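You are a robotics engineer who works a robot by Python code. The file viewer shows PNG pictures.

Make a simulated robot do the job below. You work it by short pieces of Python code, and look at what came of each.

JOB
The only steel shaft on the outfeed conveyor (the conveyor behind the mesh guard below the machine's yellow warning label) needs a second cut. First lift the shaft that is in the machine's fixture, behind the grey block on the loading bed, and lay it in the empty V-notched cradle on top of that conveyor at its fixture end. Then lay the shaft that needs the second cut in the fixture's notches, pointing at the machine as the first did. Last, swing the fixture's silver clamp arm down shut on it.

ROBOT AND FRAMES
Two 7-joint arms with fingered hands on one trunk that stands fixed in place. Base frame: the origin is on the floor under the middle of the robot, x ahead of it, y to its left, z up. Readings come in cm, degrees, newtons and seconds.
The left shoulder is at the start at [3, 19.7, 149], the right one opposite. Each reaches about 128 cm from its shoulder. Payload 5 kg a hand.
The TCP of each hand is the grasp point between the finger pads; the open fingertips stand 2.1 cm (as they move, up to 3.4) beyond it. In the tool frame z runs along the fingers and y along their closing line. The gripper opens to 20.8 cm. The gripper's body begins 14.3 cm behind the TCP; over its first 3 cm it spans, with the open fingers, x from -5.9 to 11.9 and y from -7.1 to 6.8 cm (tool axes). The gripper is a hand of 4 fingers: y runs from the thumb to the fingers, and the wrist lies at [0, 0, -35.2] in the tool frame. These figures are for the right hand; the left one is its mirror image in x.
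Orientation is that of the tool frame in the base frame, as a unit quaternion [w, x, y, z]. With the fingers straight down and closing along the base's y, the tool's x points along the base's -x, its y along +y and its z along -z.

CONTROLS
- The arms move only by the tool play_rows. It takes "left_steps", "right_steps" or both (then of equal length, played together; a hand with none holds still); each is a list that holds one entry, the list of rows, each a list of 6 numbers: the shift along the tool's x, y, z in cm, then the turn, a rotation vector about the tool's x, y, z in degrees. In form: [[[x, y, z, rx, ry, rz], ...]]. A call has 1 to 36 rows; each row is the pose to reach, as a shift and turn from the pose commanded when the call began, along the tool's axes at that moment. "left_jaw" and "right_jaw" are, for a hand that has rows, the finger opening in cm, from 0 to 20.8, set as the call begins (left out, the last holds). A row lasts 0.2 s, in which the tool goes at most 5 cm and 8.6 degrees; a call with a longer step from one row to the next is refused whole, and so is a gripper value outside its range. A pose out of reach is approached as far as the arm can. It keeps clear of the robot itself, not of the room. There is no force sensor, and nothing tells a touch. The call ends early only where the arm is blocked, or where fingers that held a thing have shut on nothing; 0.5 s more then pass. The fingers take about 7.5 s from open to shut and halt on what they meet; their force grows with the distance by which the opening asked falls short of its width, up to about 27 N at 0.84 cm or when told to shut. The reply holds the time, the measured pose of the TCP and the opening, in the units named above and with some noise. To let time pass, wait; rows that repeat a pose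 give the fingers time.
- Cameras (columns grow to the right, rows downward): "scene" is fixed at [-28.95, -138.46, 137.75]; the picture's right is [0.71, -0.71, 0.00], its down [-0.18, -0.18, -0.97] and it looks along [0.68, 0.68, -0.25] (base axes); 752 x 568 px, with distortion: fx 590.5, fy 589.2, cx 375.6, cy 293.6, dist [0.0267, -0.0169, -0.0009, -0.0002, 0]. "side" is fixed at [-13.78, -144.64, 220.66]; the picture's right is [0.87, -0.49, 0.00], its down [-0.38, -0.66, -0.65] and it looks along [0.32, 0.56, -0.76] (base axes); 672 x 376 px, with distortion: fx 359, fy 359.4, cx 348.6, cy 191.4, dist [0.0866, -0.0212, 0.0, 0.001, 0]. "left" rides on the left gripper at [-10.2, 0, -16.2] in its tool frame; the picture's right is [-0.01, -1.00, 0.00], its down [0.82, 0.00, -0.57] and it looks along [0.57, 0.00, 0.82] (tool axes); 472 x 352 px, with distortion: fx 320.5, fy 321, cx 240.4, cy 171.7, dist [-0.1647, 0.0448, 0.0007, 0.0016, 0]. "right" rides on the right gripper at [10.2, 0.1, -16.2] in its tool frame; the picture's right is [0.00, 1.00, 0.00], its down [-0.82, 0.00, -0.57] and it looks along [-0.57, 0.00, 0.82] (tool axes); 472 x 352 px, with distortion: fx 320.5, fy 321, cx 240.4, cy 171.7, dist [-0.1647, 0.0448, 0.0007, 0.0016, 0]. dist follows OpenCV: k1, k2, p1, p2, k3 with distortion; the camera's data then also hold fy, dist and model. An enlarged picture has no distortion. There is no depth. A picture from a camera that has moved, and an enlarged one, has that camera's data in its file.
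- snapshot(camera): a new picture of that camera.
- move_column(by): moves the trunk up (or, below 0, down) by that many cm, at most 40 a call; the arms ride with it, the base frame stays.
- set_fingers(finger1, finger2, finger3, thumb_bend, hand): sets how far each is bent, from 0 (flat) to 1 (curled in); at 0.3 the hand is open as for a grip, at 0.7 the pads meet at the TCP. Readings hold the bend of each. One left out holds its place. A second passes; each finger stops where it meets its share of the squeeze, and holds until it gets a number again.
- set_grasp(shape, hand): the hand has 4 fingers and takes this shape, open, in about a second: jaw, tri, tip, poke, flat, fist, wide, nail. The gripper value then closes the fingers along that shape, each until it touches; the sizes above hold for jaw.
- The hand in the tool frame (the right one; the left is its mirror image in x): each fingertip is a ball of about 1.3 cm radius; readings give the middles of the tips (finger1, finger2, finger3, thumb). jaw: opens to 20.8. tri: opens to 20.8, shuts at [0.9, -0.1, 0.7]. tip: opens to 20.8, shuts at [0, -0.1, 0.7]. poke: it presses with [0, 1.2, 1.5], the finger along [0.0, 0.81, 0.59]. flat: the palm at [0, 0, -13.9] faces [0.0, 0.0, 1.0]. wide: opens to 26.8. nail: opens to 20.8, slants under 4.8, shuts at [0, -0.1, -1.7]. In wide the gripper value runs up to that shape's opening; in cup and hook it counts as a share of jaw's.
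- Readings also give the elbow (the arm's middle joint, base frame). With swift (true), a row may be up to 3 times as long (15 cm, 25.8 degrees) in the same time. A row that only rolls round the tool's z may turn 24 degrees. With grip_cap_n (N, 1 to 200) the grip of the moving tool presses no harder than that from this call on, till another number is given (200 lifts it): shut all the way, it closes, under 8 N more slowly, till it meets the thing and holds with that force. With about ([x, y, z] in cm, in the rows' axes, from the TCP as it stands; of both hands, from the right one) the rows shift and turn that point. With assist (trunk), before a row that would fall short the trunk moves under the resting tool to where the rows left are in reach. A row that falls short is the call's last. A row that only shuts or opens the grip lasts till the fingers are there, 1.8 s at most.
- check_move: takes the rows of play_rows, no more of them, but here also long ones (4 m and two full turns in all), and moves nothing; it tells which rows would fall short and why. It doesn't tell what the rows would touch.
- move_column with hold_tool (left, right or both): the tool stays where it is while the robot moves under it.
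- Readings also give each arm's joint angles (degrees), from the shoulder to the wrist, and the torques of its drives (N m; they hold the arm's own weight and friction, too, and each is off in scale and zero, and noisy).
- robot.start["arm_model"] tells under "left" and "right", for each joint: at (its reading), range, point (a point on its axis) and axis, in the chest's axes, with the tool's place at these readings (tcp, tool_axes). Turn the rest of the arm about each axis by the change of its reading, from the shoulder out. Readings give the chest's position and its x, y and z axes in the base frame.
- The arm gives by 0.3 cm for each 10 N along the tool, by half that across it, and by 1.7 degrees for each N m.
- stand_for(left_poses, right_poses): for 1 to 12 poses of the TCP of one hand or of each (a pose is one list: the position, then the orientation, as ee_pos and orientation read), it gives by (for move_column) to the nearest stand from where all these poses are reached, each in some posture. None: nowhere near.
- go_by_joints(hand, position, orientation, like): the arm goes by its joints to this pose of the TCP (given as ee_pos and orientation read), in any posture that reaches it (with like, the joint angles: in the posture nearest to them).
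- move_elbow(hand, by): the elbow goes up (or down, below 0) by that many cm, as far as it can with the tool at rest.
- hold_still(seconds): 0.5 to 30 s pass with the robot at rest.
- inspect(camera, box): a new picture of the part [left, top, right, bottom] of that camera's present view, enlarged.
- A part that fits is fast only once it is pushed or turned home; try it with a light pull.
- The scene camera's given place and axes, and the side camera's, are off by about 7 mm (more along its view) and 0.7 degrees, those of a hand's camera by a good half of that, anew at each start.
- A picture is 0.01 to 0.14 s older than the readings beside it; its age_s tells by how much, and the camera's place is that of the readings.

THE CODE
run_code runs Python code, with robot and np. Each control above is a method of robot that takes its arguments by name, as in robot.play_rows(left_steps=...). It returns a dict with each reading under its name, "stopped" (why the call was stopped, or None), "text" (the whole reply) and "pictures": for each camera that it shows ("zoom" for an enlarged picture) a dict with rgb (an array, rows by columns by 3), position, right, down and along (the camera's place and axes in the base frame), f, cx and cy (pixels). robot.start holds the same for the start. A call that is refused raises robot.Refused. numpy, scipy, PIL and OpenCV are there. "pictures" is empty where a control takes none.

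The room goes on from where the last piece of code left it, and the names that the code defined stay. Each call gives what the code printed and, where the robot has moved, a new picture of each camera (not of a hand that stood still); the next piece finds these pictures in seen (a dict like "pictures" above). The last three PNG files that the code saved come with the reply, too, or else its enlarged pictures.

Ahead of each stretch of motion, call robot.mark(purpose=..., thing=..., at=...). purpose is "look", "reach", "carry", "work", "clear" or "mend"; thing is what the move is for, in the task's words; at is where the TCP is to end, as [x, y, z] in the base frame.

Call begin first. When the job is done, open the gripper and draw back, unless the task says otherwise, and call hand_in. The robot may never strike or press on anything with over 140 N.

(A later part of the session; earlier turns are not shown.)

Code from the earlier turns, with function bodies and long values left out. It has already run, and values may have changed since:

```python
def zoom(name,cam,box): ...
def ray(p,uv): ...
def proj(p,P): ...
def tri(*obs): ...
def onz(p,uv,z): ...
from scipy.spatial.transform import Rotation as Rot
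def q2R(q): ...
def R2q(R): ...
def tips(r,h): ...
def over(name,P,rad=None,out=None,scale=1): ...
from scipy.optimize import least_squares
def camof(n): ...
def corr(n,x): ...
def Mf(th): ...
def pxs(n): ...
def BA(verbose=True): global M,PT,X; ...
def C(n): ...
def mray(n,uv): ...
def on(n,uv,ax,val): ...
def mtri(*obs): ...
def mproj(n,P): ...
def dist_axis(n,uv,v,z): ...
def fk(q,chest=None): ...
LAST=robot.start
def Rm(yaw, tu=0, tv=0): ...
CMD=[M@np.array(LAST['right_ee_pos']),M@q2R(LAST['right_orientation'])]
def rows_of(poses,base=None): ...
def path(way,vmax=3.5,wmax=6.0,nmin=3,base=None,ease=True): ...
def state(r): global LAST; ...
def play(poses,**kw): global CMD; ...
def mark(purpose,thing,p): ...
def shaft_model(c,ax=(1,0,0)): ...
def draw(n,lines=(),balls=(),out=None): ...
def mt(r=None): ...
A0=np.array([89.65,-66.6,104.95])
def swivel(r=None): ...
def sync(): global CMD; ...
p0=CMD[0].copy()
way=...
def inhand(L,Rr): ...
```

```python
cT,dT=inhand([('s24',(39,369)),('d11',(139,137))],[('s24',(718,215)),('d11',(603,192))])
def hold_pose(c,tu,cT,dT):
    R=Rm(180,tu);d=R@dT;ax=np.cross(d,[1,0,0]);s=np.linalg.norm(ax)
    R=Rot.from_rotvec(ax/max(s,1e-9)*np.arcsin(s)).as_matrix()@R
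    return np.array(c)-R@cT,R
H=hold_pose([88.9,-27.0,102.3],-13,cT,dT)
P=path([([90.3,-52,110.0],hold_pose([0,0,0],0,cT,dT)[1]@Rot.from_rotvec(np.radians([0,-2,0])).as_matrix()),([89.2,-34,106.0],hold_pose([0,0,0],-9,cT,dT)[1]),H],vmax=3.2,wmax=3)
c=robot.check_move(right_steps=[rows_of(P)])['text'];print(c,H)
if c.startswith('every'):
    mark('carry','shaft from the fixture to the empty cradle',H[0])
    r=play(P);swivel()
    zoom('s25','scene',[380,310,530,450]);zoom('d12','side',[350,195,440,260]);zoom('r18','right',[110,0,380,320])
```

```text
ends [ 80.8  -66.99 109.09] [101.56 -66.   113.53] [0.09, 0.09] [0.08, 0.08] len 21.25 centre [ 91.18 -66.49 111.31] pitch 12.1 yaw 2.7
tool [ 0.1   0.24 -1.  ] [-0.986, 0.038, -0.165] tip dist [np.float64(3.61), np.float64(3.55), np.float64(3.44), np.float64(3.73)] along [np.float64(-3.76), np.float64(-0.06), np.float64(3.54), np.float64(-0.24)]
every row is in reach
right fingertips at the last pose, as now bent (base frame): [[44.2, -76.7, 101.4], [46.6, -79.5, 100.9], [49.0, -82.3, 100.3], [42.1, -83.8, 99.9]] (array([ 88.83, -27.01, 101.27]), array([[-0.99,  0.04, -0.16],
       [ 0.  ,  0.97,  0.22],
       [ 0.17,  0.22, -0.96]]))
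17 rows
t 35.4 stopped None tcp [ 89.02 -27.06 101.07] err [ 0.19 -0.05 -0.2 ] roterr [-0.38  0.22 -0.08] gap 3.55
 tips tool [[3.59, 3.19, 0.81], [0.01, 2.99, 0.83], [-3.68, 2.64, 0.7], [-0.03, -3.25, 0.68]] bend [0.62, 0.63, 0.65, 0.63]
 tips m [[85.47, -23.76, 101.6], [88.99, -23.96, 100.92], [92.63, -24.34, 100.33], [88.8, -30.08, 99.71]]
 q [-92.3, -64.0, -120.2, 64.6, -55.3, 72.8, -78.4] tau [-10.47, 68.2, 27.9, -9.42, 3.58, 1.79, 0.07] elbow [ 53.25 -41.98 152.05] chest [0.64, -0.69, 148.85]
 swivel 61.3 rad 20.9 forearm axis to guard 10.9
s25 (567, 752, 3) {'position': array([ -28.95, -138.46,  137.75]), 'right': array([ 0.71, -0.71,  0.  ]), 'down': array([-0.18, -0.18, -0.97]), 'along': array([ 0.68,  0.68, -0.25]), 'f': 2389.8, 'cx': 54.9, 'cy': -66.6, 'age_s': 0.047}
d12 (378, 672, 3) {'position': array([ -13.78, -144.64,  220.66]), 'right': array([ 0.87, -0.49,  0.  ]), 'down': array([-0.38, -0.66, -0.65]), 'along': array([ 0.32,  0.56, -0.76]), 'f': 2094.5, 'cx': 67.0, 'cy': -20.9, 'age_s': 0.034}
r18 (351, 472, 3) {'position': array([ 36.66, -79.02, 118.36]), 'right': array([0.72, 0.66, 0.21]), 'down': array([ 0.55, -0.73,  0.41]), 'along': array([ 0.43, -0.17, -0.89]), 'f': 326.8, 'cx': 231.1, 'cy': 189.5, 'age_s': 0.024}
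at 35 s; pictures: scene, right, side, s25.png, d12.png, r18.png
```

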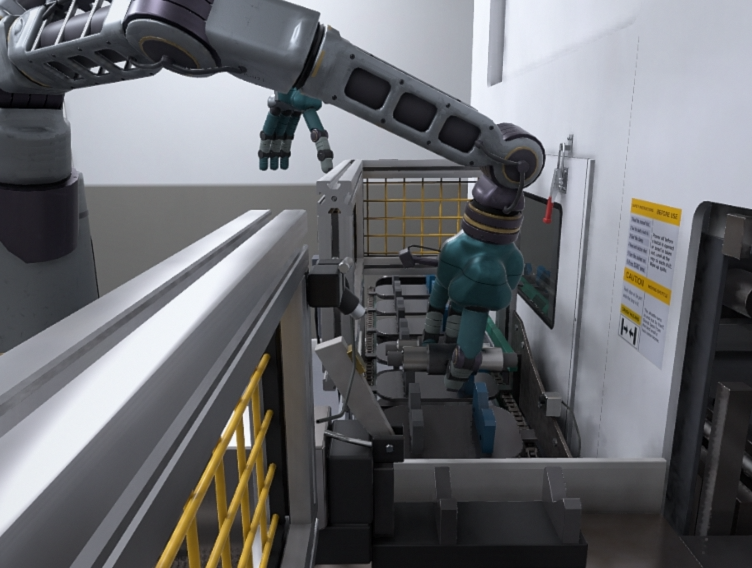

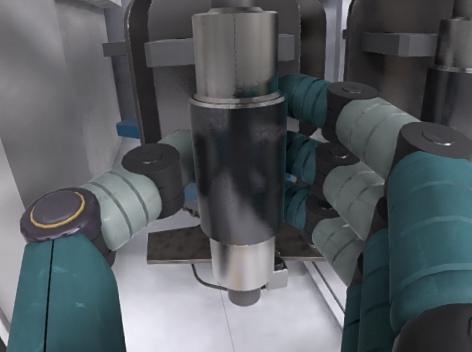

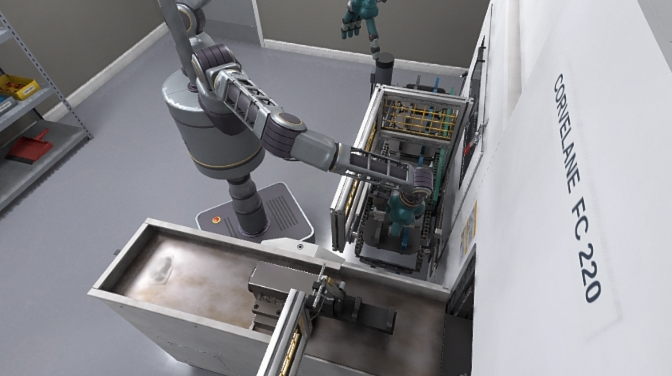

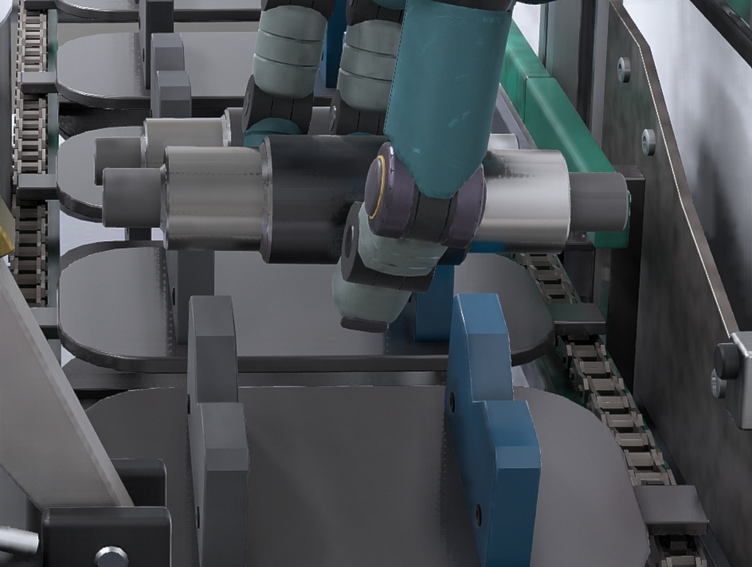

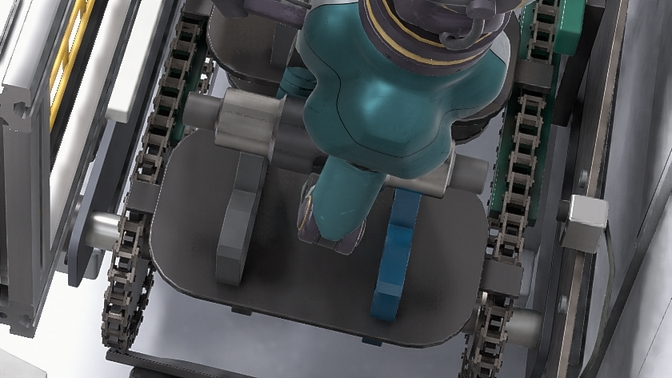

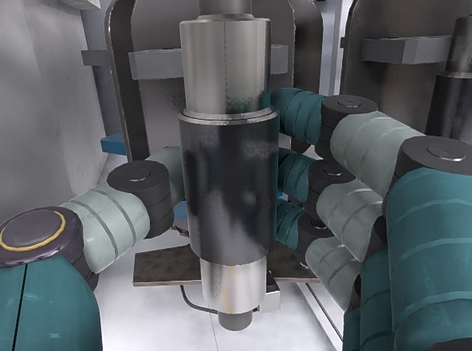

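```python
cT,dT=inhand([('s25',(104,197)),('d12',(187,106))],[('s25',(627,201)),('d12',(486,180))])
print('V bottom',on('d5',(246,158),2,92.2),on('d5',(429,199),2,92.2))
print('ends by hand cam',on('r18',(130,66),2,92.8),on('r18',(296,58),2,95.0))
zoom('r19','right',[130,10,320,110]);zoom('r20','right',[345,0,472,150])
print(on('s25',(205,460),1,-31.8),on('s25',(247,460),1,-31.8),on('s25',(497,458),1,-31.8),on('s25',(541,458),1,-31.8))
```

```text
ends [ 78.64 -26.66 102.13] [ 99.83 -27.38 102.03] [0.0, 0.0] [0.03, 0.03] len 21.2 centre [ 89.24 -27.02 102.08] pitch -0.3 yaw -1.9
tool [-0.04  0.26 -1.  ] [-0.985, 0.006, -0.171] tip dist [np.float64(3.18), np.float64(3.27), np.float64(3.29), np.float64(3.88)] along [np.float64(-3.87), np.float64(-0.35), np.float64(3.31), np.float64(-0.32)]
V bottom [ 83.42 -25.94  92.2 ] [ 94.96 -25.98  92.2 ]
ends by hand cam [ 83.18 -32.41  92.8 ] [ 83.21 -20.81  95.  ]
r19 (351, 472, 3) {'position': array([ 36.66, -79.02, 118.36]), 'right': array([0.72, 0.66, 0.21]), 'down': array([ 0.55, -0.73,  0.41]), 'along': array([ 0.43, -0.17, -0.89]), 'f': 749.2, 'cx': 276.1, 'cy': 449.6, 'age_s': 0.024}
r20 (351, 472, 3) {'position': array([ 36.66, -79.02, 118.36]), 'right': array([0.72, 0.66, 0.21]), 'down': array([ 0.55, -0.73,  0.41]), 'along': array([ 0.43, -0.17, -0.89]), 'f': 648.6, 'cx': -100.2, 'cy': 395.4, 'age_s': 0.024}
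[ 82.5  -31.8   92.93] [ 84.17 -31.8   92.91] [ 94.12 -31.8   92.89] [ 95.88 -31.8   92.87]
at 35 s; pictures: r19.png, r20.png
```

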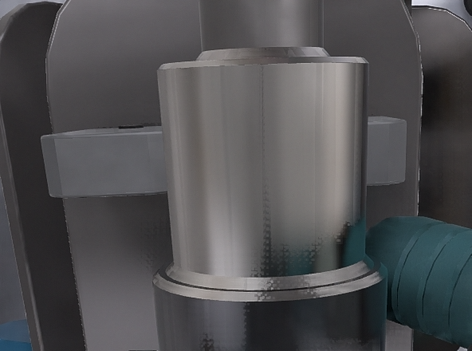

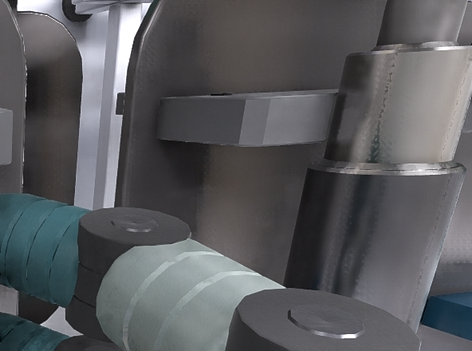

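```python
c_now=np.array([89.24,-27.02,102.08]);c_to=np.array([88.85,-26.7,96.1])
R=Rot.from_rotvec(np.radians([3,0,1.7])).as_matrix()@CMD[1]
p=CMD[0]+(c_to-c_now)+(CMD[1]-R)@cT
mark('carry','shaft from the fixture to the empty cradle',p)
r=robot.move_elbow(hand='right',by=9.5);state(r);swivel()
if (M@np.array(r['right_elbow']))[2]>158:
    r=play(path([(p,R)],vmax=1.6,wmax=2));swivel()
zoom('s26','scene',[380,330,530,460]);zoom('d13','side',[350,195,440,260]);zoom('r21','right',[90,0,400,320])
```

```text
t 36.9 stopped None tcp [ 89.01 -26.99 101.11] err [ 0.18  0.02 -0.16] roterr [-0.02 -0.37 -0.17] gap 3.55
 tips tool [[3.59, 3.19, 0.81], [0.01, 2.99, 0.83], [-3.68, 2.64, 0.7], [-0.03, -3.25, 0.68]] bend [0.63, 0.63, 0.65, 0.63]
 tips m [[85.47, -23.69, 101.62], [88.99, -23.89, 100.98], [92.63, -24.27, 100.42], [88.8, -30.01, 99.73]]
 q [-101.8, -54.7, -146.0, 65.0, -30.6, 63.1, -89.3] tau [-12.07, 71.56, 20.66, -17.92, 3.0, 1.9, 0.12] elbow [ 55.57 -36.64 158.85] chest [0.75, -0.67, 148.79]
 swivel 37.0 rad 21.0 forearm axis to guard 14.0
8 rows
t 38.9 stopped None tcp [ 88.75 -26.95  95.4 ] err [ 0.32 -0.31  0.11] roterr [-0.21  0.2  -0.57] gap 3.56
 tips tool [[3.59, 3.19, 0.81], [0.01, 2.99, 0.83], [-3.68, 2.64, 0.7], [-0.03, -3.25, 0.68]] bend [0.63, 0.64, 0.65, 0.63]
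 tips m [[85.14, -23.76, 96.11], [88.66, -23.85, 95.42], [92.31, -24.12, 94.82], [88.6, -29.89, 93.88]]
 q [-94.9, -66.9, -127.4, 59.7, -48.6, 69.1, -86.1] tau [-9.59, 65.02, 21.99, -9.16, 2.92, 3.21, -0.09] elbow [ 54.7  -40.69 148.85] chest [0.68, -0.7, 148.7]
 swivel 56.4 rad 19.1 forearm axis to guard 6.9
s26 (567, 752, 3) {'position': array([ -28.95, -138.46,  137.75]), 'right': array([ 0.71, -0.71,  0.  ]), 'down': array([-0.18, -0.18, -0.97]), 'along': array([ 0.68,  0.68, -0.25]), 'f': 2575.6, 'cx': 30.1, 'cy': -159.3, 'age_s': 0.036}
d13 (378, 672, 3) {'position': array([ -13.78, -144.64,  220.66]), 'right': array([ 0.87, -0.49,  0.  ]), 'down': array([-0.38, -0.66, -0.65]), 'along': array([ 0.32,  0.56, -0.76]), 'f': 2094.5, 'cx': 67.0, 'cy': -20.9, 'age_s': 0.023}
r21 (351, 472, 3) {'position': array([ 36.  , -79.73, 112.46]), 'right': array([0.7 , 0.67, 0.27]), 'down': array([ 0.55, -0.73,  0.4 ]), 'along': array([ 0.46, -0.13, -0.88]), 'f': 323.7, 'cx': 231.2, 'cy': 189.5, 'age_s': 0.046}
at 39 s; pictures: scene, right, side, s26.png, d13.png, r21.png
```

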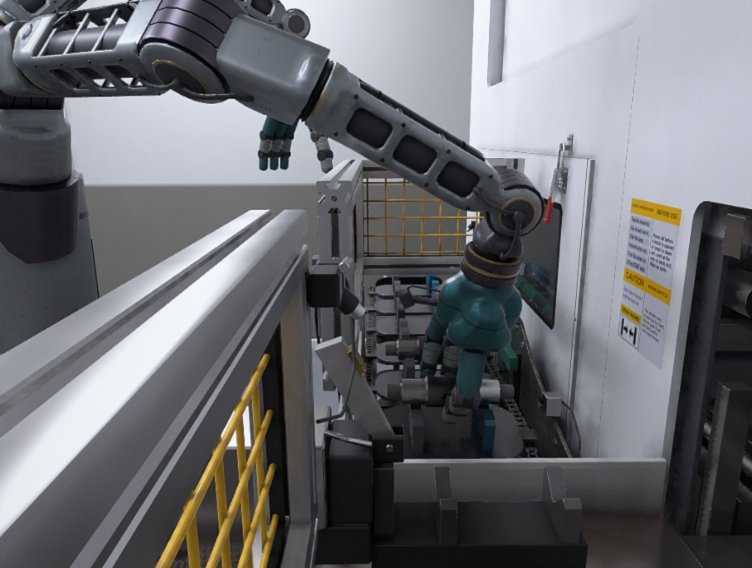

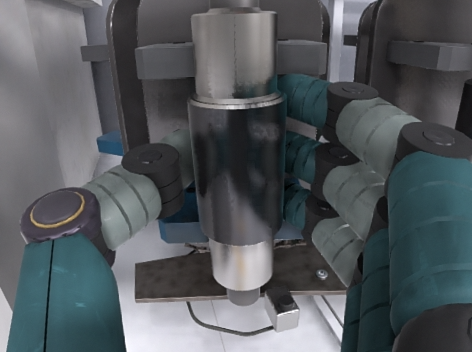

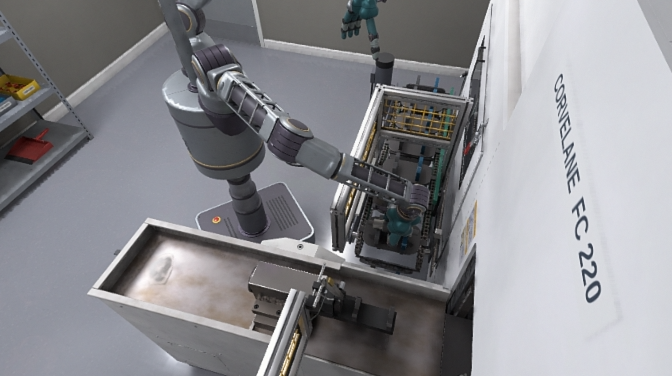

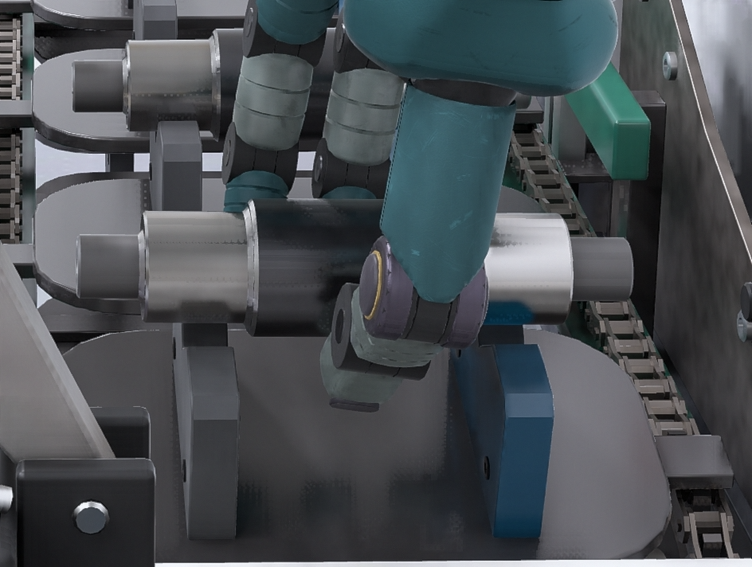

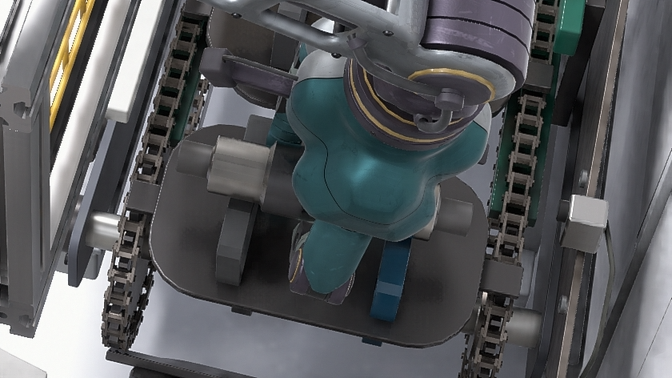

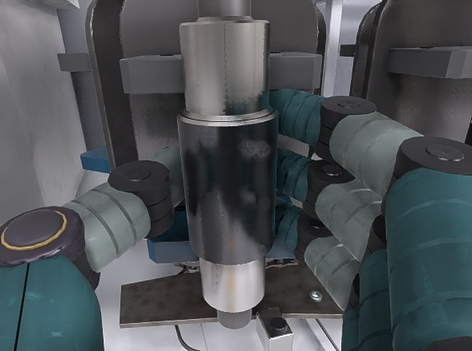

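```python
cT,dT=inhand([('s26',(78,267)),('d13',(178,155))],[('s26',(632,269)),('d13',(470,220))])
zoom('s27','scene',[300,90,460,210]);zoom('s28','scene',[390,370,520,440]);zoom('d14','side',[325,130,435,200])
```

```text
ends [ 78.39 -27.    96.47] [ 99.64 -26.86  96.12] [0.05, 0.05] [0.11, 0.11] len 21.26 centre [ 89.01 -26.93  96.29] pitch -0.9 yaw 0.4
tool [-0.1   0.26 -0.88] [-0.988, 0.022, -0.155] tip dist [np.float64(3.21), np.float64(3.21), np.float64(3.13), np.float64(3.83)] along [np.float64(-3.85), np.float64(-0.32), np.float64(3.34), np.float64(-0.39)]
s27 (567, 752, 3) {'position': array([ -28.95, -138.46,  137.75]), 'right': array([ 0.71, -0.71,  0.  ]), 'down': array([-0.18, -0.18, -0.97]), 'along': array([ 0.68,  0.68, -0.25]), 'f': 2777.5, 'cx': 355.2, 'cy': 958.4, 'age_s': 0.036}
s28 (567, 752, 3) {'position': array([ -28.95, -138.46,  137.75]), 'right': array([ 0.71, -0.71,  0.  ]), 'down': array([-0.18, -0.18, -0.97]), 'along': array([ 0.68,  0.68, -0.25]), 'f': 3421.4, 'cx': -83.4, 'cy': -362.8, 'age_s': 0.036}
d14 (378, 672, 3) {'position': array([ -13.78, -144.64,  220.66]), 'right': array([ 0.87, -0.49,  0.  ]), 'down': array([-0.38, -0.66, -0.65]), 'along': array([ 0.32,  0.56, -0.76]), 'f': 1944.3, 'cx': 167.1, 'cy': 331.1, 'age_s': 0.023}
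at 39 s; pictures: s27.png, s28.png, d14.png
```

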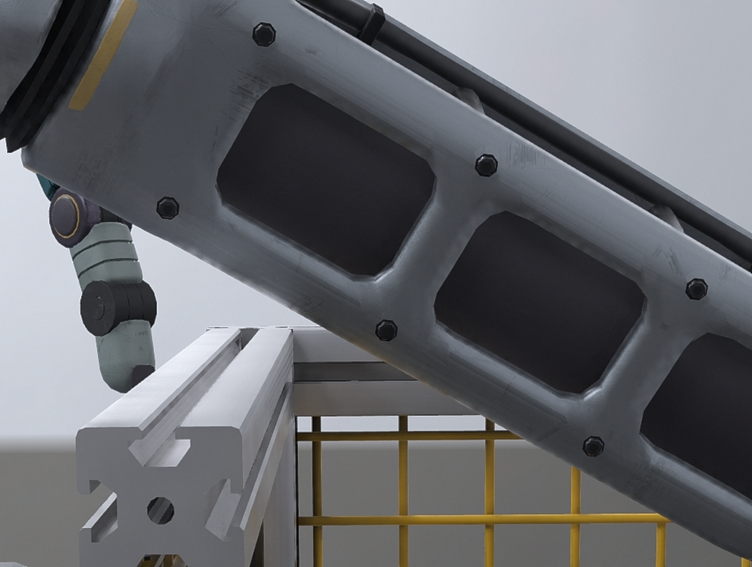

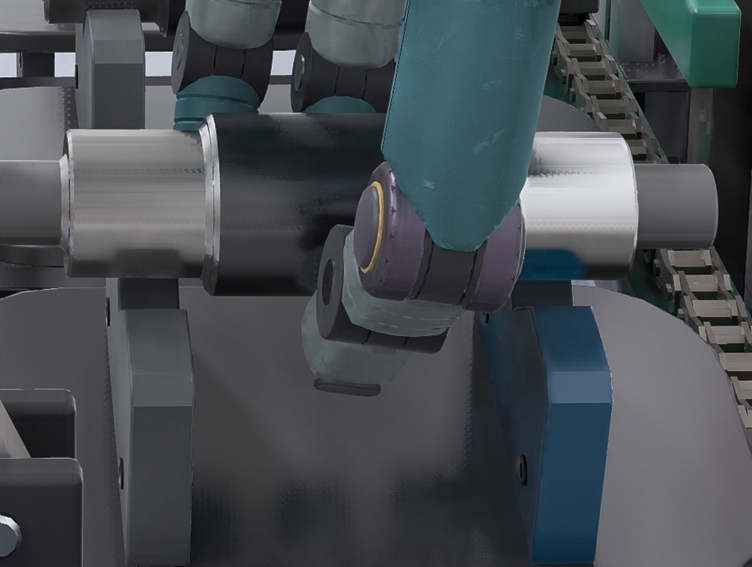

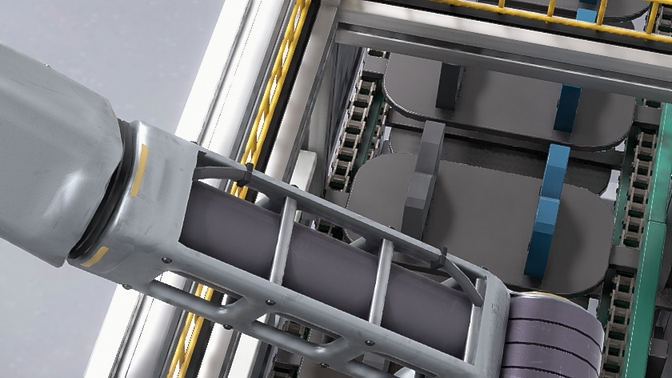

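```python
p=CMD[0]+[0.1,0.2,-1.2]
mark('carry','shaft from the fixture to the empty cradle',p)
r=play(path([(p,CMD[1])],vmax=0.6));swivel()
zoom('s29','scene',[380,330,530,460]);zoom('d15','side',[350,195,440,260]);zoom('r22','right',[90,0,400,320])
```

```text
6 rows
t 40.4 stopped None tcp [ 88.83 -26.83  94.39] err [ 0.29 -0.39  0.3 ] roterr [ 0.25 -0.55 -0.24] gap 3.59
 tips tool [[3.59, 3.19, 0.81], [0.01, 2.91, 0.74], [-3.66, 2.64, 0.61], [-0.03, -3.25, 0.68]] bend [0.63, 0.64, 0.65, 0.63]
 tips m [[85.19, -23.67, 95.07], [88.73, -23.84, 94.5], [92.37, -24.0, 93.96], [88.71, -29.77, 92.84]]
 q [-94.7, -67.7, -127.3, 59.6, -49.1, 68.0, -86.7] tau [-12.3, 58.98, 21.13, -7.59, 2.86, 0.92, -0.01] elbow [ 54.22 -41.01 148.28] chest [0.53, -0.51, 148.85]
 swivel 56.7 rad 19.1 forearm axis to guard 6.1
s29 (567, 752, 3) {'position': array([ -28.95, -138.46,  137.75]), 'right': array([ 0.71, -0.71,  0.  ]), 'down': array([-0.18, -0.18, -0.97]), 'along': array([ 0.68,  0.68, -0.25]), 'f': 2575.6, 'cx': 30.1, 'cy': -159.3, 'age_s': 0.031}
d15 (378, 672, 3) {'position': array([ -13.78, -144.64,  220.66]), 'right': array([ 0.87, -0.49,  0.  ]), 'down': array([-0.38, -0.66, -0.65]), 'along': array([ 0.32,  0.56, -0.76]), 'f': 2094.5, 'cx': 67.0, 'cy': -20.9, 'age_s': 0.051}
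r22 (351, 472, 3) {'position': array([ 35.71, -79.8 , 111.43]), 'right': array([0.69, 0.67, 0.27]), 'down': array([ 0.55, -0.73,  0.41]), 'along': array([ 0.48, -0.13, -0.87]), 'f': 323.7, 'cx': 231.2, 'cy': 189.5, 'age_s': 0.041}
at 40 s; pictures: scene, right, side, s29.png, d15.png, r22.png
```

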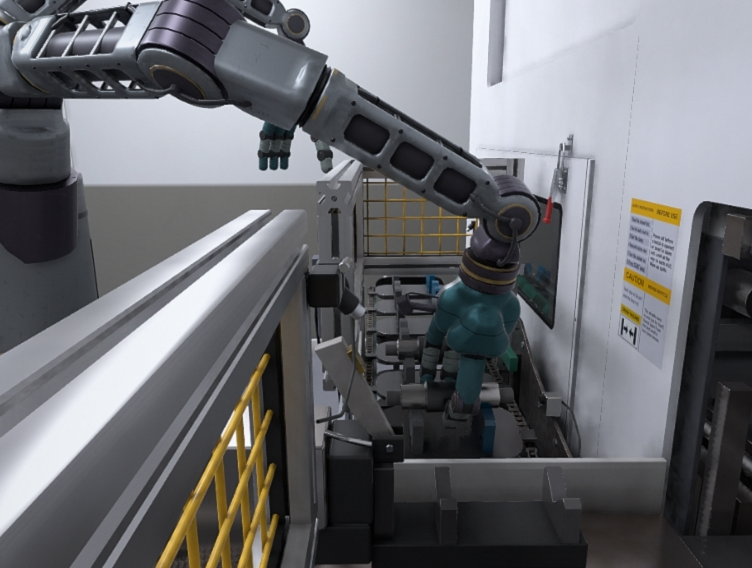

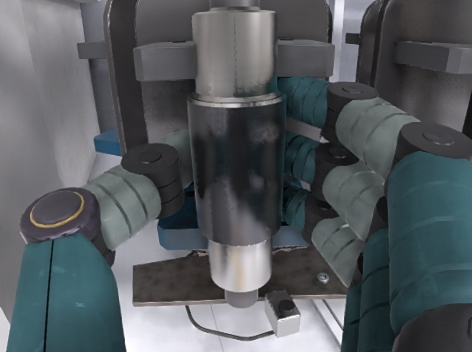

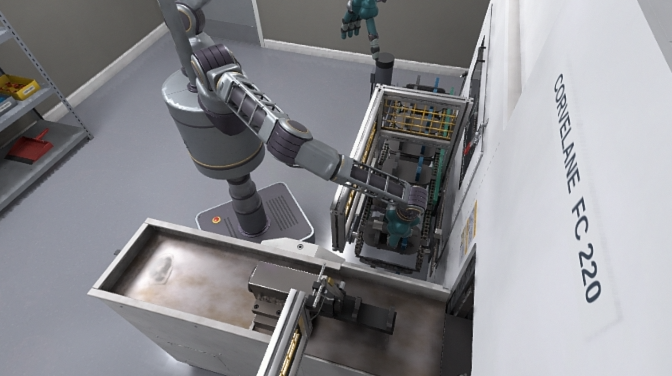

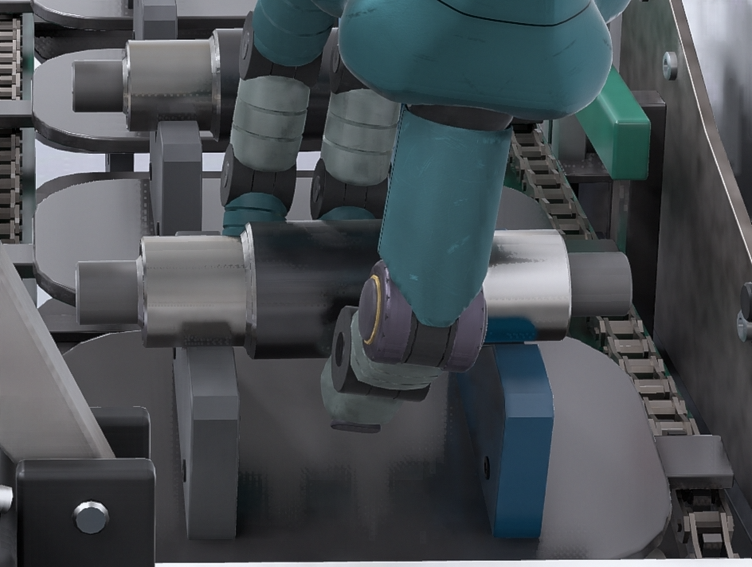

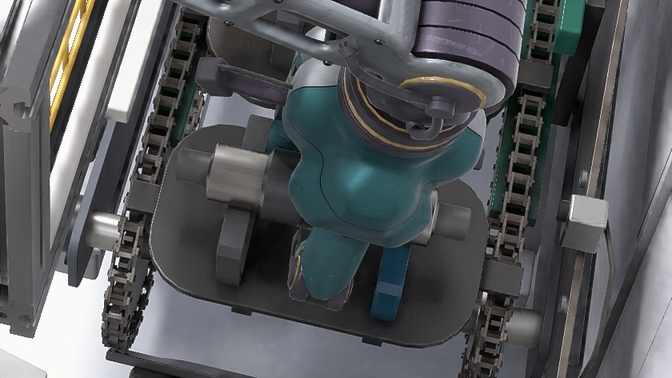

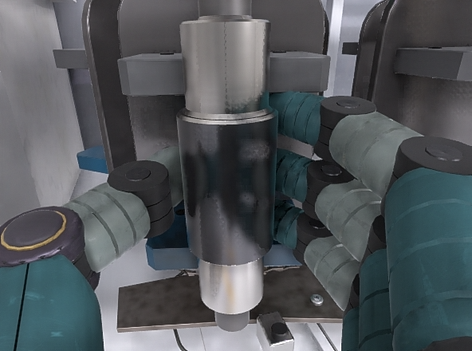

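```python
_=inhand([('s29',(77,292)),('d15',(177,164))],[('s29',(630,283)),('d15',(469,225))])
def ik(p,R,q3,dz=0,q0=None):
    ch=dict(LAST);ch['chest position']=np.array(LAST['chest position'])+[0,0,dz]
    q0=np.array(LAST['right_joint angles'] if q0 is None else q0,float)
    off=M@np.array(LAST['right_ee_pos'])-fk(LAST['right_joint angles'])[0][-1]
    def f(q):
        P,Rr=fk(q,ch);return np.r_[P[-1]+off-p,20*Rot.from_matrix(Rr@R.T).as_rotvec(),(q[2]-q3)*.1]
    s=least_squares(f,q0);P,_=fk(s.x,ch)
    F=P[4]+np.linspace(0,1,60)[:,None]*(P[5]-P[4]);Q=np.clip(F,[69.9,-50.1,0],[73.95,15,132.7])
    return s.x.round(0),round(float(np.linalg.norm(F-Q,axis=1).min()),1),round(s.cost,2),P[5]
print(ik(M@np.array(LAST['right_ee_pos']),CMD[1],-127.3))
for dz in (-8,0,7,14):
  for tu,tv in ((0,0),(-10,0),(-20,0),(-28,0),(-10,5),(-20,5)):
    R=Rm(180,tu,tv);p=np.array([88.9,-5.9,96.1])-R@[0,0,-1.6]
    print(dz,tu,tv,ik(p,R,-124,dz),ik(p,R,-114,dz)[1])
```

```text
ends [ 78.37 -27.1   95.47] [ 99.63 -26.88  95.53] [0.03, 0.03] [0.07, 0.07] len 21.26 centre [ 89.   -26.99  95.5 ] pitch 0.2 yaw 0.6
tool [ 0.01  0.16 -1.12] [-0.987, 0.022, -0.162] tip dist [np.float64(3.38), np.float64(3.31), np.float64(3.33), np.float64(3.84)] along [np.float64(-3.78), np.float64(-0.24), np.float64(3.4), np.float64(-0.32)]
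(array([ -95.,  -68., -127.,   58.,  -49.,   69.,  -87.]), 6.1, np.float64(0.0), array([ 94.56, -36.25, 128.29]))
-8 0 0 (array([-107.,  -59., -124.,   86.,  -74.,   63.,  -42.]), 6.8, np.float64(0.0), array([ 88.59,  -5.8 , 130.26])) 4.7
-8 -10 0 (array([-102.,  -58., -124.,   86.,  -65.,   55.,  -51.]), 6.3, np.float64(0.0), array([ 88.59, -11.64, 129.75])) 4.3
-8 -20 0 (array([ -98.,  -58., -124.,   85.,  -53.,   50.,  -63.]), 4.9, np.float64(0.0), array([ 88.58, -17.3 , 128.23])) 2.9
-8 -28 0 (array([ -95.,  -59., -124.,   83.,  -42.,   48.,  -74.]), 3.2, np.float64(0.0), array([ 88.58, -21.59, 126.32])) 1.2
-8 -10 5 (array([-104.,  -60., -124.,   80.,  -60.,   62.,  -55.]), 6.8, np.float64(0.0), array([ 91.5 , -11.63, 129.62])) 4.6
-8 -20 5 (array([-100.,  -60., -124.,   79.,  -50.,   57.,  -66.]), 5.5, np.float64(0.0), array([ 91.45, -17.29, 128.1 ])) 3.3
0 0 0 (array([-106.,  -67., -124.,   82.,  -82.,   62.,  -41.]), 7.2, np.float64(0.0), array([ 88.59,  -5.8 , 130.26])) 5.0
0 -10 0 (array([-102.,  -66., -124.,   83.,  -72.,   54.,  -50.]), 6.6, np.float64(0.0), array([ 88.59, -11.64, 129.75])) 4.5
0 -20 0 (array([ -98.,  -66., -124.,   81.,  -60.,   49.,  -63.]), 5.3, np.float64(0.0), array([ 88.58, -17.3 , 128.23])) 3.1
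0 -28 0 (array([ -95.,  -68., -124.,   79.,  -49.,   46.,  -74.]), 3.6, np.float64(0.0), array([ 88.58, -21.59, 126.32])) 1.4
0 -10 5 (array([-104.,  -68., -124.,   76.,  -67.,   60.,  -55.]), 7.4, np.float64(0.0), array([ 91.5 , -11.63, 129.62])) 5.1
0 -20 5 (array([-100.,  -68., -124.,   75.,  -56.,   56.,  -66.]), 6.0, np.float64(0.0), array([ 91.45, -17.29, 128.1 ])) 3.7
7 0 0 (array([-106.,  -74., -124.,   78.,  -87.,   61.,  -42.]), 7.4, np.float64(0.0), array([ 88.59,  -5.8 , 130.26])) 5.2
7 -10 0 (array([-102.,  -73., -124.,   78.,  -77.,   54.,  -51.]), 6.8, np.float64(0.0), array([ 88.59, -11.64, 129.75])) 4.7
7 -20 0 (array([ -98.,  -74., -124.,   76.,  -65.,   48.,  -64.]), 5.4, np.float64(0.0), array([ 88.58, -17.3 , 128.23])) 3.3
7 -28 0 (array([ -96.,  -75., -124.,   74.,  -53.,   46.,  -76.]), 3.8, np.float64(0.0), array([ 88.58, -21.59, 126.32])) 1.7
7 -10 5 (array([-105.,  -75., -124.,   71.,  -72.,   59.,  -56.]), 7.7, np.float64(0.0), array([ 91.5 , -11.63, 129.62])) 5.5
7 -20 5 (array([-101.,  -75., -124.,   70.,  -60.,   55.,  -68.]), 6.3, np.float64(0.0), array([ 91.45, -17.29, 128.1 ])) 4.1
14 0 0 (array([-107.,  -81., -124.,   72.,  -92.,   60.,  -43.]), 7.5, np.float64(0.0), array([ 88.59,  -5.8 , 130.26])) 5.5
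14 -10 0 (array([-103.,  -80., -124.,   72.,  -81.,   53.,  -53.]), 6.9, np.float64(0.0), array([ 88.59, -11.64, 129.75])) 4.9
14 -20 0 (array([ -99.,  -81., -124.,   70.,  -68.,   47.,  -67.]), 5.6, np.float64(0.0), array([ 88.58, -17.3 , 128.23])) 3.6
14 -28 0 (array([ -97.,  -82., -124.,   67.,  -56.,   46.,  -80.]), 4.0, np.float64(0.0), array([ 88.58, -21.59, 126.32])) 2.0
14 -10 5 (array([-106.,  -82., -124.,   65.,  -75.,   58.,  -59.]), 8.0, np.float64(0.0), array([ 91.5 , -11.63, 129.62])) 5.9
14 -20 5 (array([-103.,  -82., -124.,   63.,  -63.,   54.,  -71.]), 6.6, np.float64(0.0), array([ 91.45, -17.29, 128.1 ])) 4.6
at 40 s; pictures: none, as the robot has not moved
```

```python
p0,R0=CMD[0].copy(),CMD[1].copy()
mark('clear','shaft laid in the cradle',p0)
r=play([(p0,R0)],right_jaw=6.8)
if r['right_finger_gap']>6.0:
    HB=np.array([88.75,-6.8,102.0])
    P=path([(p0+[0.15,-0.6,2.5],R0),(p0+[0.5,-1.0,8.5],Rm(180,-13,7)),([88.9,-17,105.8],Rm(180,-10,3)),([88.75,-8.2,104.5],Rm(180,-8,0)),(HB,Rm(180,-8,0))],vmax=2.8,wmax=4)
    c=robot.check_move(right_steps=[rows_of(P)])['text'];print(c)
    if c.startswith('every'):
        mark('reach','shaft that needs the second cut',HB)
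        r=play(P);swivel()
zoom('s30','scene',[380,290,520,430]);draw('s30',[],mt());zoom('d16','side',[350,160,450,260]);zoom('r23','right',[110,0,380,240]);draw('r23',shaft_model([89.38,-5.63,95.92]),mt())
```

```text
1 rows
t 42.1 stopped None tcp [ 88.74 -26.59  94.02] err [ 0.2  -0.15 -0.07] roterr [-0.03  0.09 -0.23] gap 7.1
 tips tool [[3.7, 5.6, 0.91], [0.06, 4.56, 0.74], [-3.7, 4.91, 0.9], [0.0, -4.93, 0.58]] bend [0.53, 0.57, 0.56, 0.57]
 tips m [[85.01, -21.08, 95.31], [88.61, -22.0, 94.57], [92.29, -21.49, 93.88], [88.57, -31.17, 92.13]]
 q [-95.4, -68.3, -127.6, 58.5, -49.2, 68.6, -86.8] tau [-7.76, 53.0, 15.77, -7.29, 1.16, 1.62, -0.08] elbow [ 54.57 -40.32 147.77] chest [0.5, -0.47, 148.84]
every row is in reach
right fingertips at the last pose, as now bent (base frame): [[59.8, -60.8, 101.5], [61.7, -64.1, 101.5], [64.6, -66.5, 101.5], [55.1, -70.8, 100.4]]
15 rows
t 46.3 stopped None tcp [ 88.9   -7.   101.63] err [ 0.15 -0.2  -0.37] roterr [-0.29 -0.06 -0.03] gap 6.75
 tips tool [[3.65, 4.67, 0.84], [0.06, 4.56, 0.74], [-3.67, 4.65, 0.86], [0.0, -4.93, 0.58]] bend [0.57, 0.57, 0.57, 0.57]
 tips m [[85.25, -2.26, 101.42], [88.84, -2.38, 101.51], [92.57, -2.28, 101.41], [88.89, -11.81, 100.39]]
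 q [-102.7, -56.9, -126.0, 86.1, -65.7, 55.1, -50.3] tau [-10.99, 48.91, 20.76, -7.56, 0.58, -0.39, 0.09] elbow [ 56.87 -35.68 157.8 ] chest [0.53, -0.4, 148.76]
 swivel 57.0 rad 28.2 forearm axis to guard 12.4
s30 (567, 752, 3) {'position': array([ -28.95, -138.46,  137.75]), 'right': array([ 0.71, -0.71,  0.  ]), 'down': array([-0.18, -0.18, -0.97]), 'along': array([ 0.68,  0.68, -0.25]), 'f': 2388.4, 'cx': 75.3, 'cy': 14.6, 'age_s': 0.028}
d16 (378, 672, 3) {'position': array([ -13.78, -144.64,  220.66]), 'right': array([ 0.87, -0.49,  0.  ]), 'down': array([-0.38, -0.66, -0.65]), 'along': array([ 0.32,  0.56, -0.76]), 'f': 1360.7, 'cx': 142.6, 'cy': 118.6, 'age_s': 0.049}
r23 (351, 472, 3) {'position': array([ 49.56, -61.7 , 117.84]), 'right': array([0.7 , 0.7 , 0.13]), 'down': array([ 0.52, -0.63,  0.57]), 'along': array([ 0.48, -0.33, -0.81]), 'f': 438.0, 'cx': 229.5, 'cy': 254.0, 'age_s': 0.038}
at 46 s; pictures: scene, right, side, s30.png, d16.png, r23.png
```

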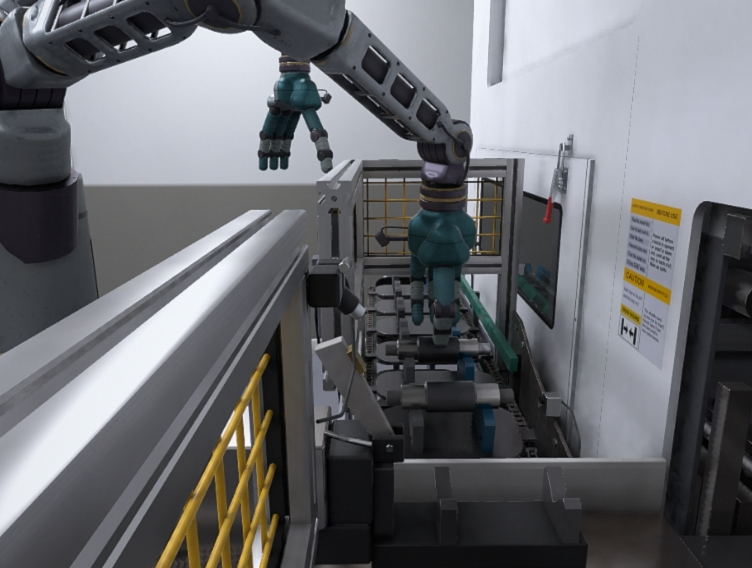

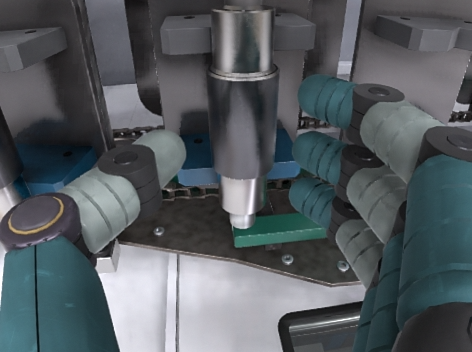

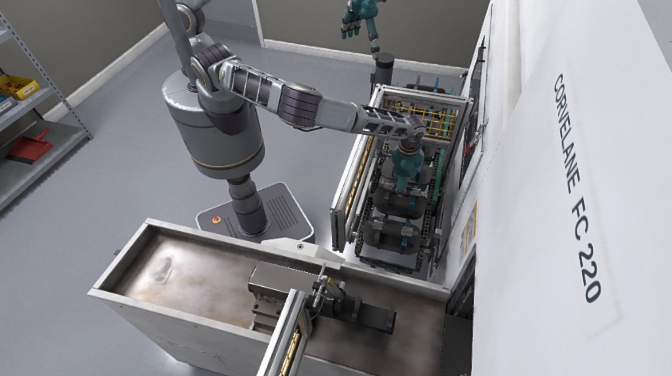

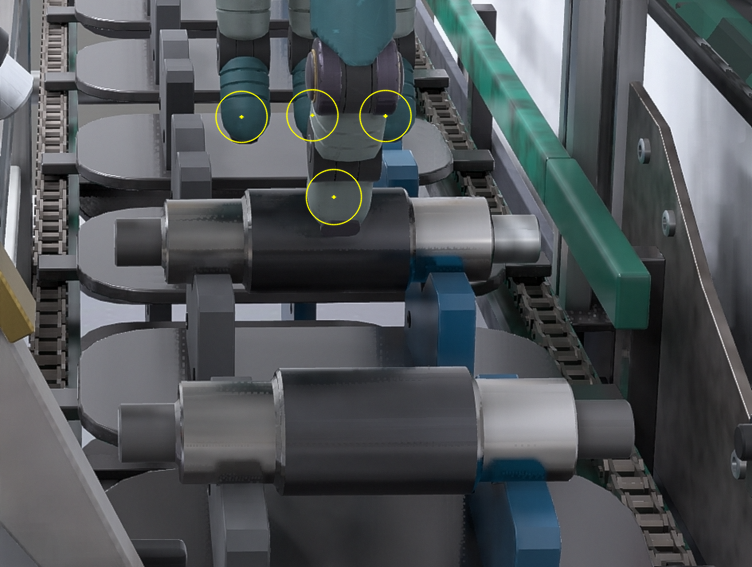

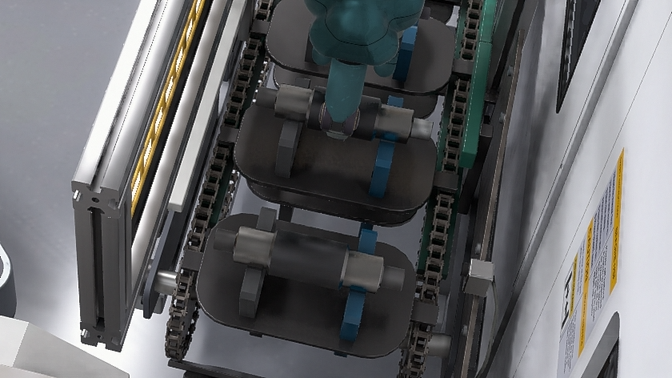

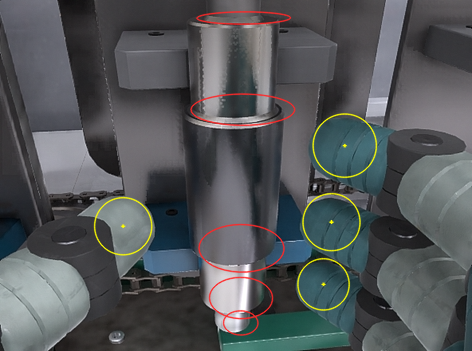

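```python
zoom('s31','scene',[392,290,492,365]);zoom('r24','right',[150,0,330,130]);zoom('r25','right',[160,120,320,240])
print(mproj('s31',mt()))
print('fixture ref: finger1 mid link',on('s21',(261,120),1,-60.6),on('s21',(358,120),1,-60.6),'reading 85.11, 88.8')
print('hover ref',on('s12',(254,85),1,-59.3),on('s12',(349,85),1,-59.3),'reading 85.5 89.2')
```

```text
s31 (567, 752, 3) {'position': array([ -28.95, -138.46,  137.75]), 'right': array([ 0.71, -0.71,  0.  ]), 'down': array([-0.18, -0.18, -0.97]), 'along': array([ 0.68,  0.68, -0.25]), 'f': 4446.4, 'cx': -123.9, 'cy': 27.5, 'age_s': 0.028}
r24 (351, 472, 3) {'position': array([ 49.56, -61.7 , 117.84]), 'right': array([0.7 , 0.7 , 0.13]), 'down': array([ 0.52, -0.63,  0.57]), 'along': array([ 0.48, -0.33, -0.81]), 'f': 788.8, 'cx': 237.8, 'cy': 451.9, 'age_s': 0.038}
r25 (351, 472, 3) {'position': array([ 49.56, -61.7 , 117.84]), 'right': array([0.7 , 0.7 , 0.13]), 'down': array([ 0.52, -0.63,  0.57]), 'along': array([ 0.48, -0.33, -0.81]), 'f': 922.6, 'cx': 237.4, 'cy': 150.8, 'age_s': 0.038}
[[184.67 216.99]
 [316.59 214.09]
 [452.64 215.37]
 [356.55 366.24]]
fixture ref: finger1 mid link [ 85.46 -60.6  108.01] [ 89.04 -60.6  107.97] reading 85.11, 88.8
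hover ref [ 85.9  -59.3  115.43] [ 89.64 -59.3  115.39] reading 85.5 89.2
at 46 s; pictures: s31.png, r24.png, r25.png
```

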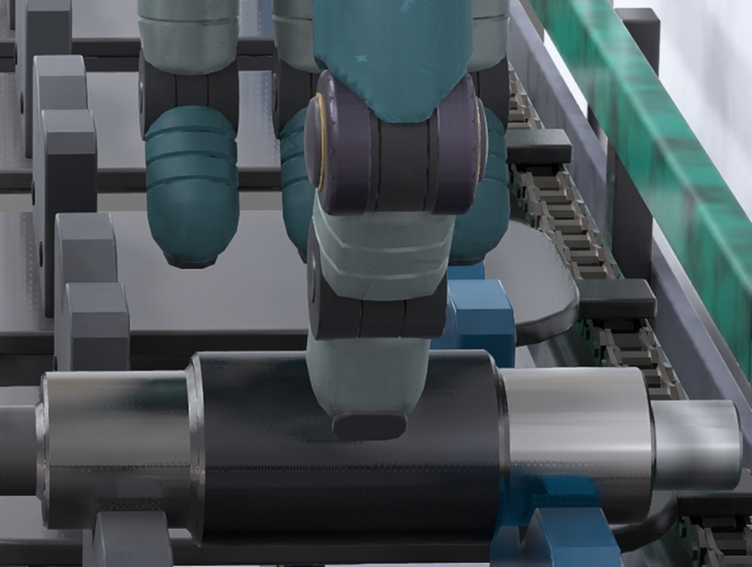

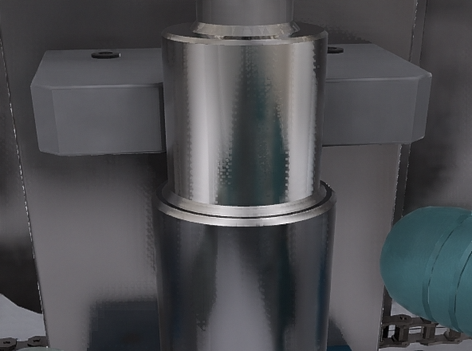

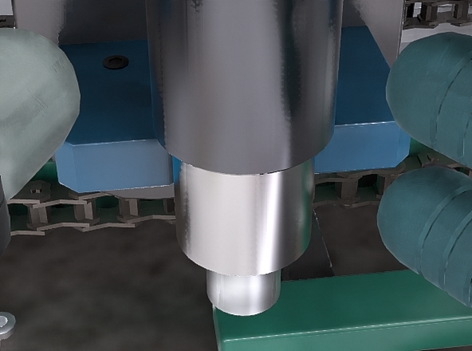

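```python
print('finger edges',on('s31',(146,200),1,-1.8),on('s31',(239,200),1,-1.8),on('s31',(511,200),1,-1.8))
print('V near',on('s31',(97,512),1,-8.3),on('s31',(166,512),1,-8.3),on('s31',(535,508),1,-8.3),on('s31',(600,508),1,-8.3))
print('B',[on('s31',(x,445),1,-5.63)[0].round(2) for x in (41,194,504,652,741)])
print('hand cam grey',[on('r24',uv,2,95.0) for uv in [(52,90),(58,156),(417,78),(411,143)]])
print('hand cam blue',[on('r25',uv,2,95.0) for uv in [(72,145),(79,191),(398,122),(396,166)]])
print(ik(np.array([88.85,-5.8,94.7]),Rm(180,-8),-125))
```

```text
finger edges [ 84.22  -1.8  101.78] [ 86.77  -1.8  101.75] [ 94.23  -1.8  101.68]
V near [82.55 -8.3  95.19] [84.37 -8.3  95.17] [94.1  -8.3  95.19] [95.82 -8.3  95.17]
B [np.float64(81.19), np.float64(85.31), np.float64(93.65), np.float64(97.63), np.float64(100.03)]
hand cam grey [array([ 82.63, -11.07,  95.  ]), array([ 84.31, -11.15,  95.  ]), array([82.64, -1.13, 95.  ]), array([84.36, -1.09, 95.  ])]
hand cam blue [array([ 94.06, -11.16,  95.  ]), array([ 95.78, -11.14,  95.  ]), array([94.18, -1.22, 95.  ]), array([95.87, -1.13, 95.  ])]
(array([-103.,  -65., -125.,   83.,  -73.,   55.,  -49.]), 7.2, np.float64(0.0), array([ 88.56, -10.7 , 130.21]))
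at 46 s; pictures: none, as the robot has not moved
```

```python
def act(): return M@np.array(LAST['right_ee_pos'])
GB=np.array([88.87,-5.8,94.55])
p=CMD[0]+GB-act()
mark('reach','shaft that needs the second cut',GB)
r=play(path([(p,CMD[1])],vmax=1.5));swivel()
zoom('s32','scene',[385,305,500,392]);draw('s32',[],mt());zoom('r26','right',[110,0,380,260]);draw('r26',shaft_model([89.5,-6.1,95.92]),mt())
```

```text
9 rows
t 48.5 stopped None tcp [88.94 -5.85 94.65] err [ 0.21 -0.25 -0.27] roterr [-0.14 -0.11 -0.19] gap 6.8
 tips tool [[3.71, 4.63, 0.83], [0.06, 4.56, 0.74], [-3.69, 4.63, 0.84], [0.0, -4.93, 0.58]] bend [0.57, 0.57, 0.57, 0.57]
 tips m [[85.24, -1.14, 94.45], [88.89, -1.23, 94.54], [92.64, -1.16, 94.46], [88.92, -10.65, 93.4]]
 q [-103.6, -64.5, -126.1, 82.8, -72.3, 54.2, -48.4] tau [-11.04, 48.25, 20.12, -3.79, 0.69, -0.3, 0.13] elbow [ 58.15 -34.82 151.91] chest [0.53, -0.39, 148.74]
 swivel 61.1 rad 27.1 forearm axis to guard 7.2
s32 (567, 752, 3) {'position': array([ -28.95, -138.46,  137.75]), 'right': array([ 0.71, -0.71,  0.  ]), 'down': array([-0.18, -0.18, -0.97]), 'along': array([ 0.68,  0.68, -0.25]), 'f': 3844.0, 'cx': -59.1, 'cy': -74.5, 'age_s': 0.054}
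r26 (351, 472, 3) {'position': array([ 50.41, -60.83, 110.72]), 'right': array([0.7 , 0.7 , 0.14]), 'down': array([ 0.52, -0.64,  0.57]), 'along': array([ 0.48, -0.33, -0.81]), 'f': 404.5, 'cx': 230.0, 'cy': 234.6, 'age_s': 0.031}
at 49 s; pictures: scene, right, side, s32.png, r26.png
```

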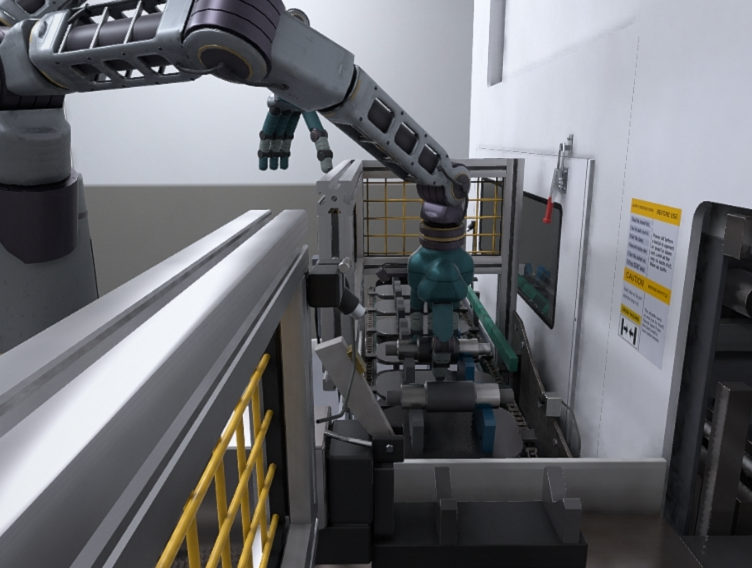

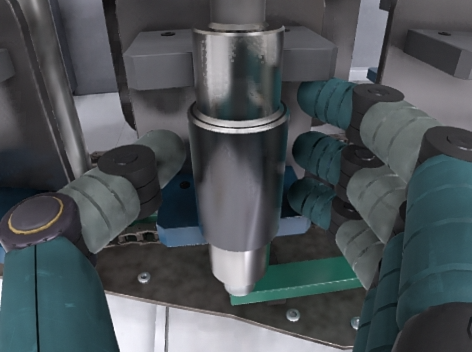

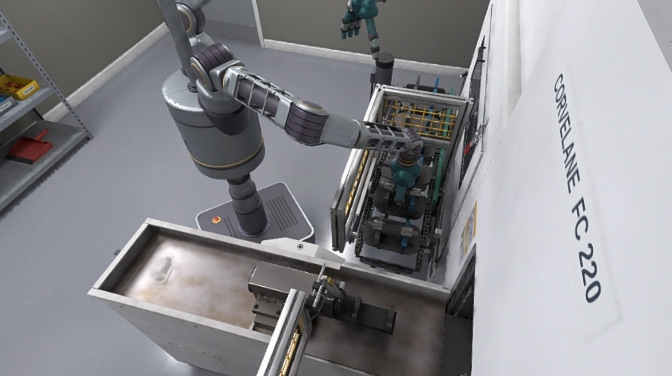

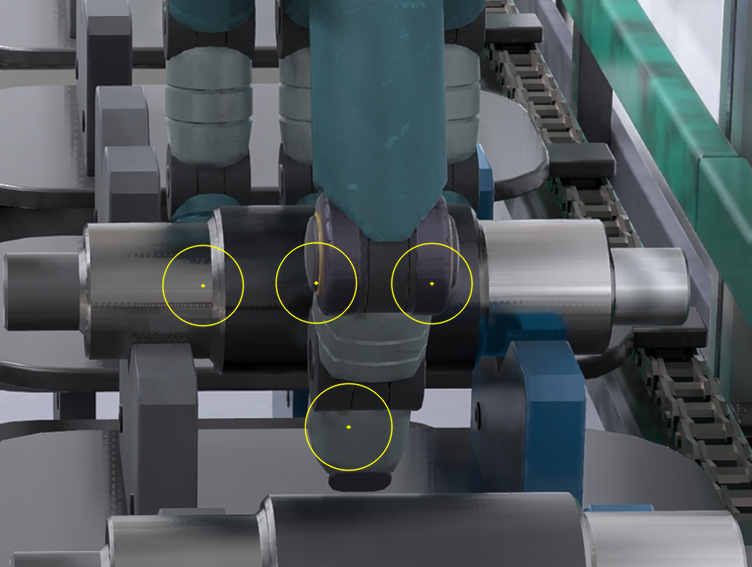

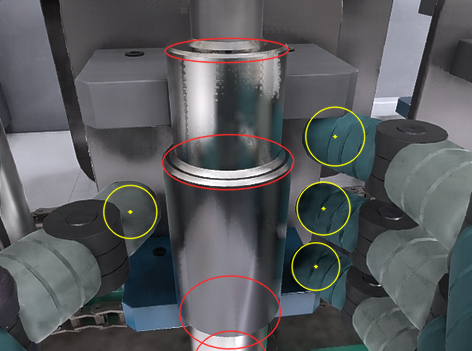

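```python
r=play([tuple(CMD)],right_jaw=2.8)
zoom('r27','right',[110,0,380,260]);draw('r27',shaft_model([89.5,-6.1,95.92]),mt())
```

```text
1 rows
t 50.0 stopped None tcp [88.94 -6.04 94.36] err [ 0.22 -0.44 -0.56] roterr [-0.44  0.02 -0.18] gap 3.55
 tips tool [[3.71, 2.86, 0.84], [-0.1, 2.73, 0.73], [-3.73, 2.9, 0.72], [0.09, -2.89, 0.37]] bend [0.64, 0.64, 0.64, 0.63]
 tips m [[85.24, -3.08, 93.9], [89.05, -3.24, 94.0], [92.68, -3.08, 94.03], [88.84, -8.85, 93.61]]
 q [-103.5, -64.6, -126.3, 82.8, -72.4, 54.1, -48.2] tau [-14.42, 50.17, 24.6, -3.63, 1.73, -0.63, -0.03] elbow [ 57.73 -35.   151.56] chest [0.61, -0.58, 148.75]
r27 (351, 472, 3) {'position': array([ 50.43, -61.21, 110.6 ]), 'right': array([0.7 , 0.7 , 0.14]), 'down': array([ 0.52, -0.64,  0.57]), 'along': array([ 0.48, -0.33, -0.81]), 'f': 404.5, 'cx': 230.0, 'cy': 234.6, 'age_s': 0.026}
at 50 s; pictures: scene, right, side, r27.png
```

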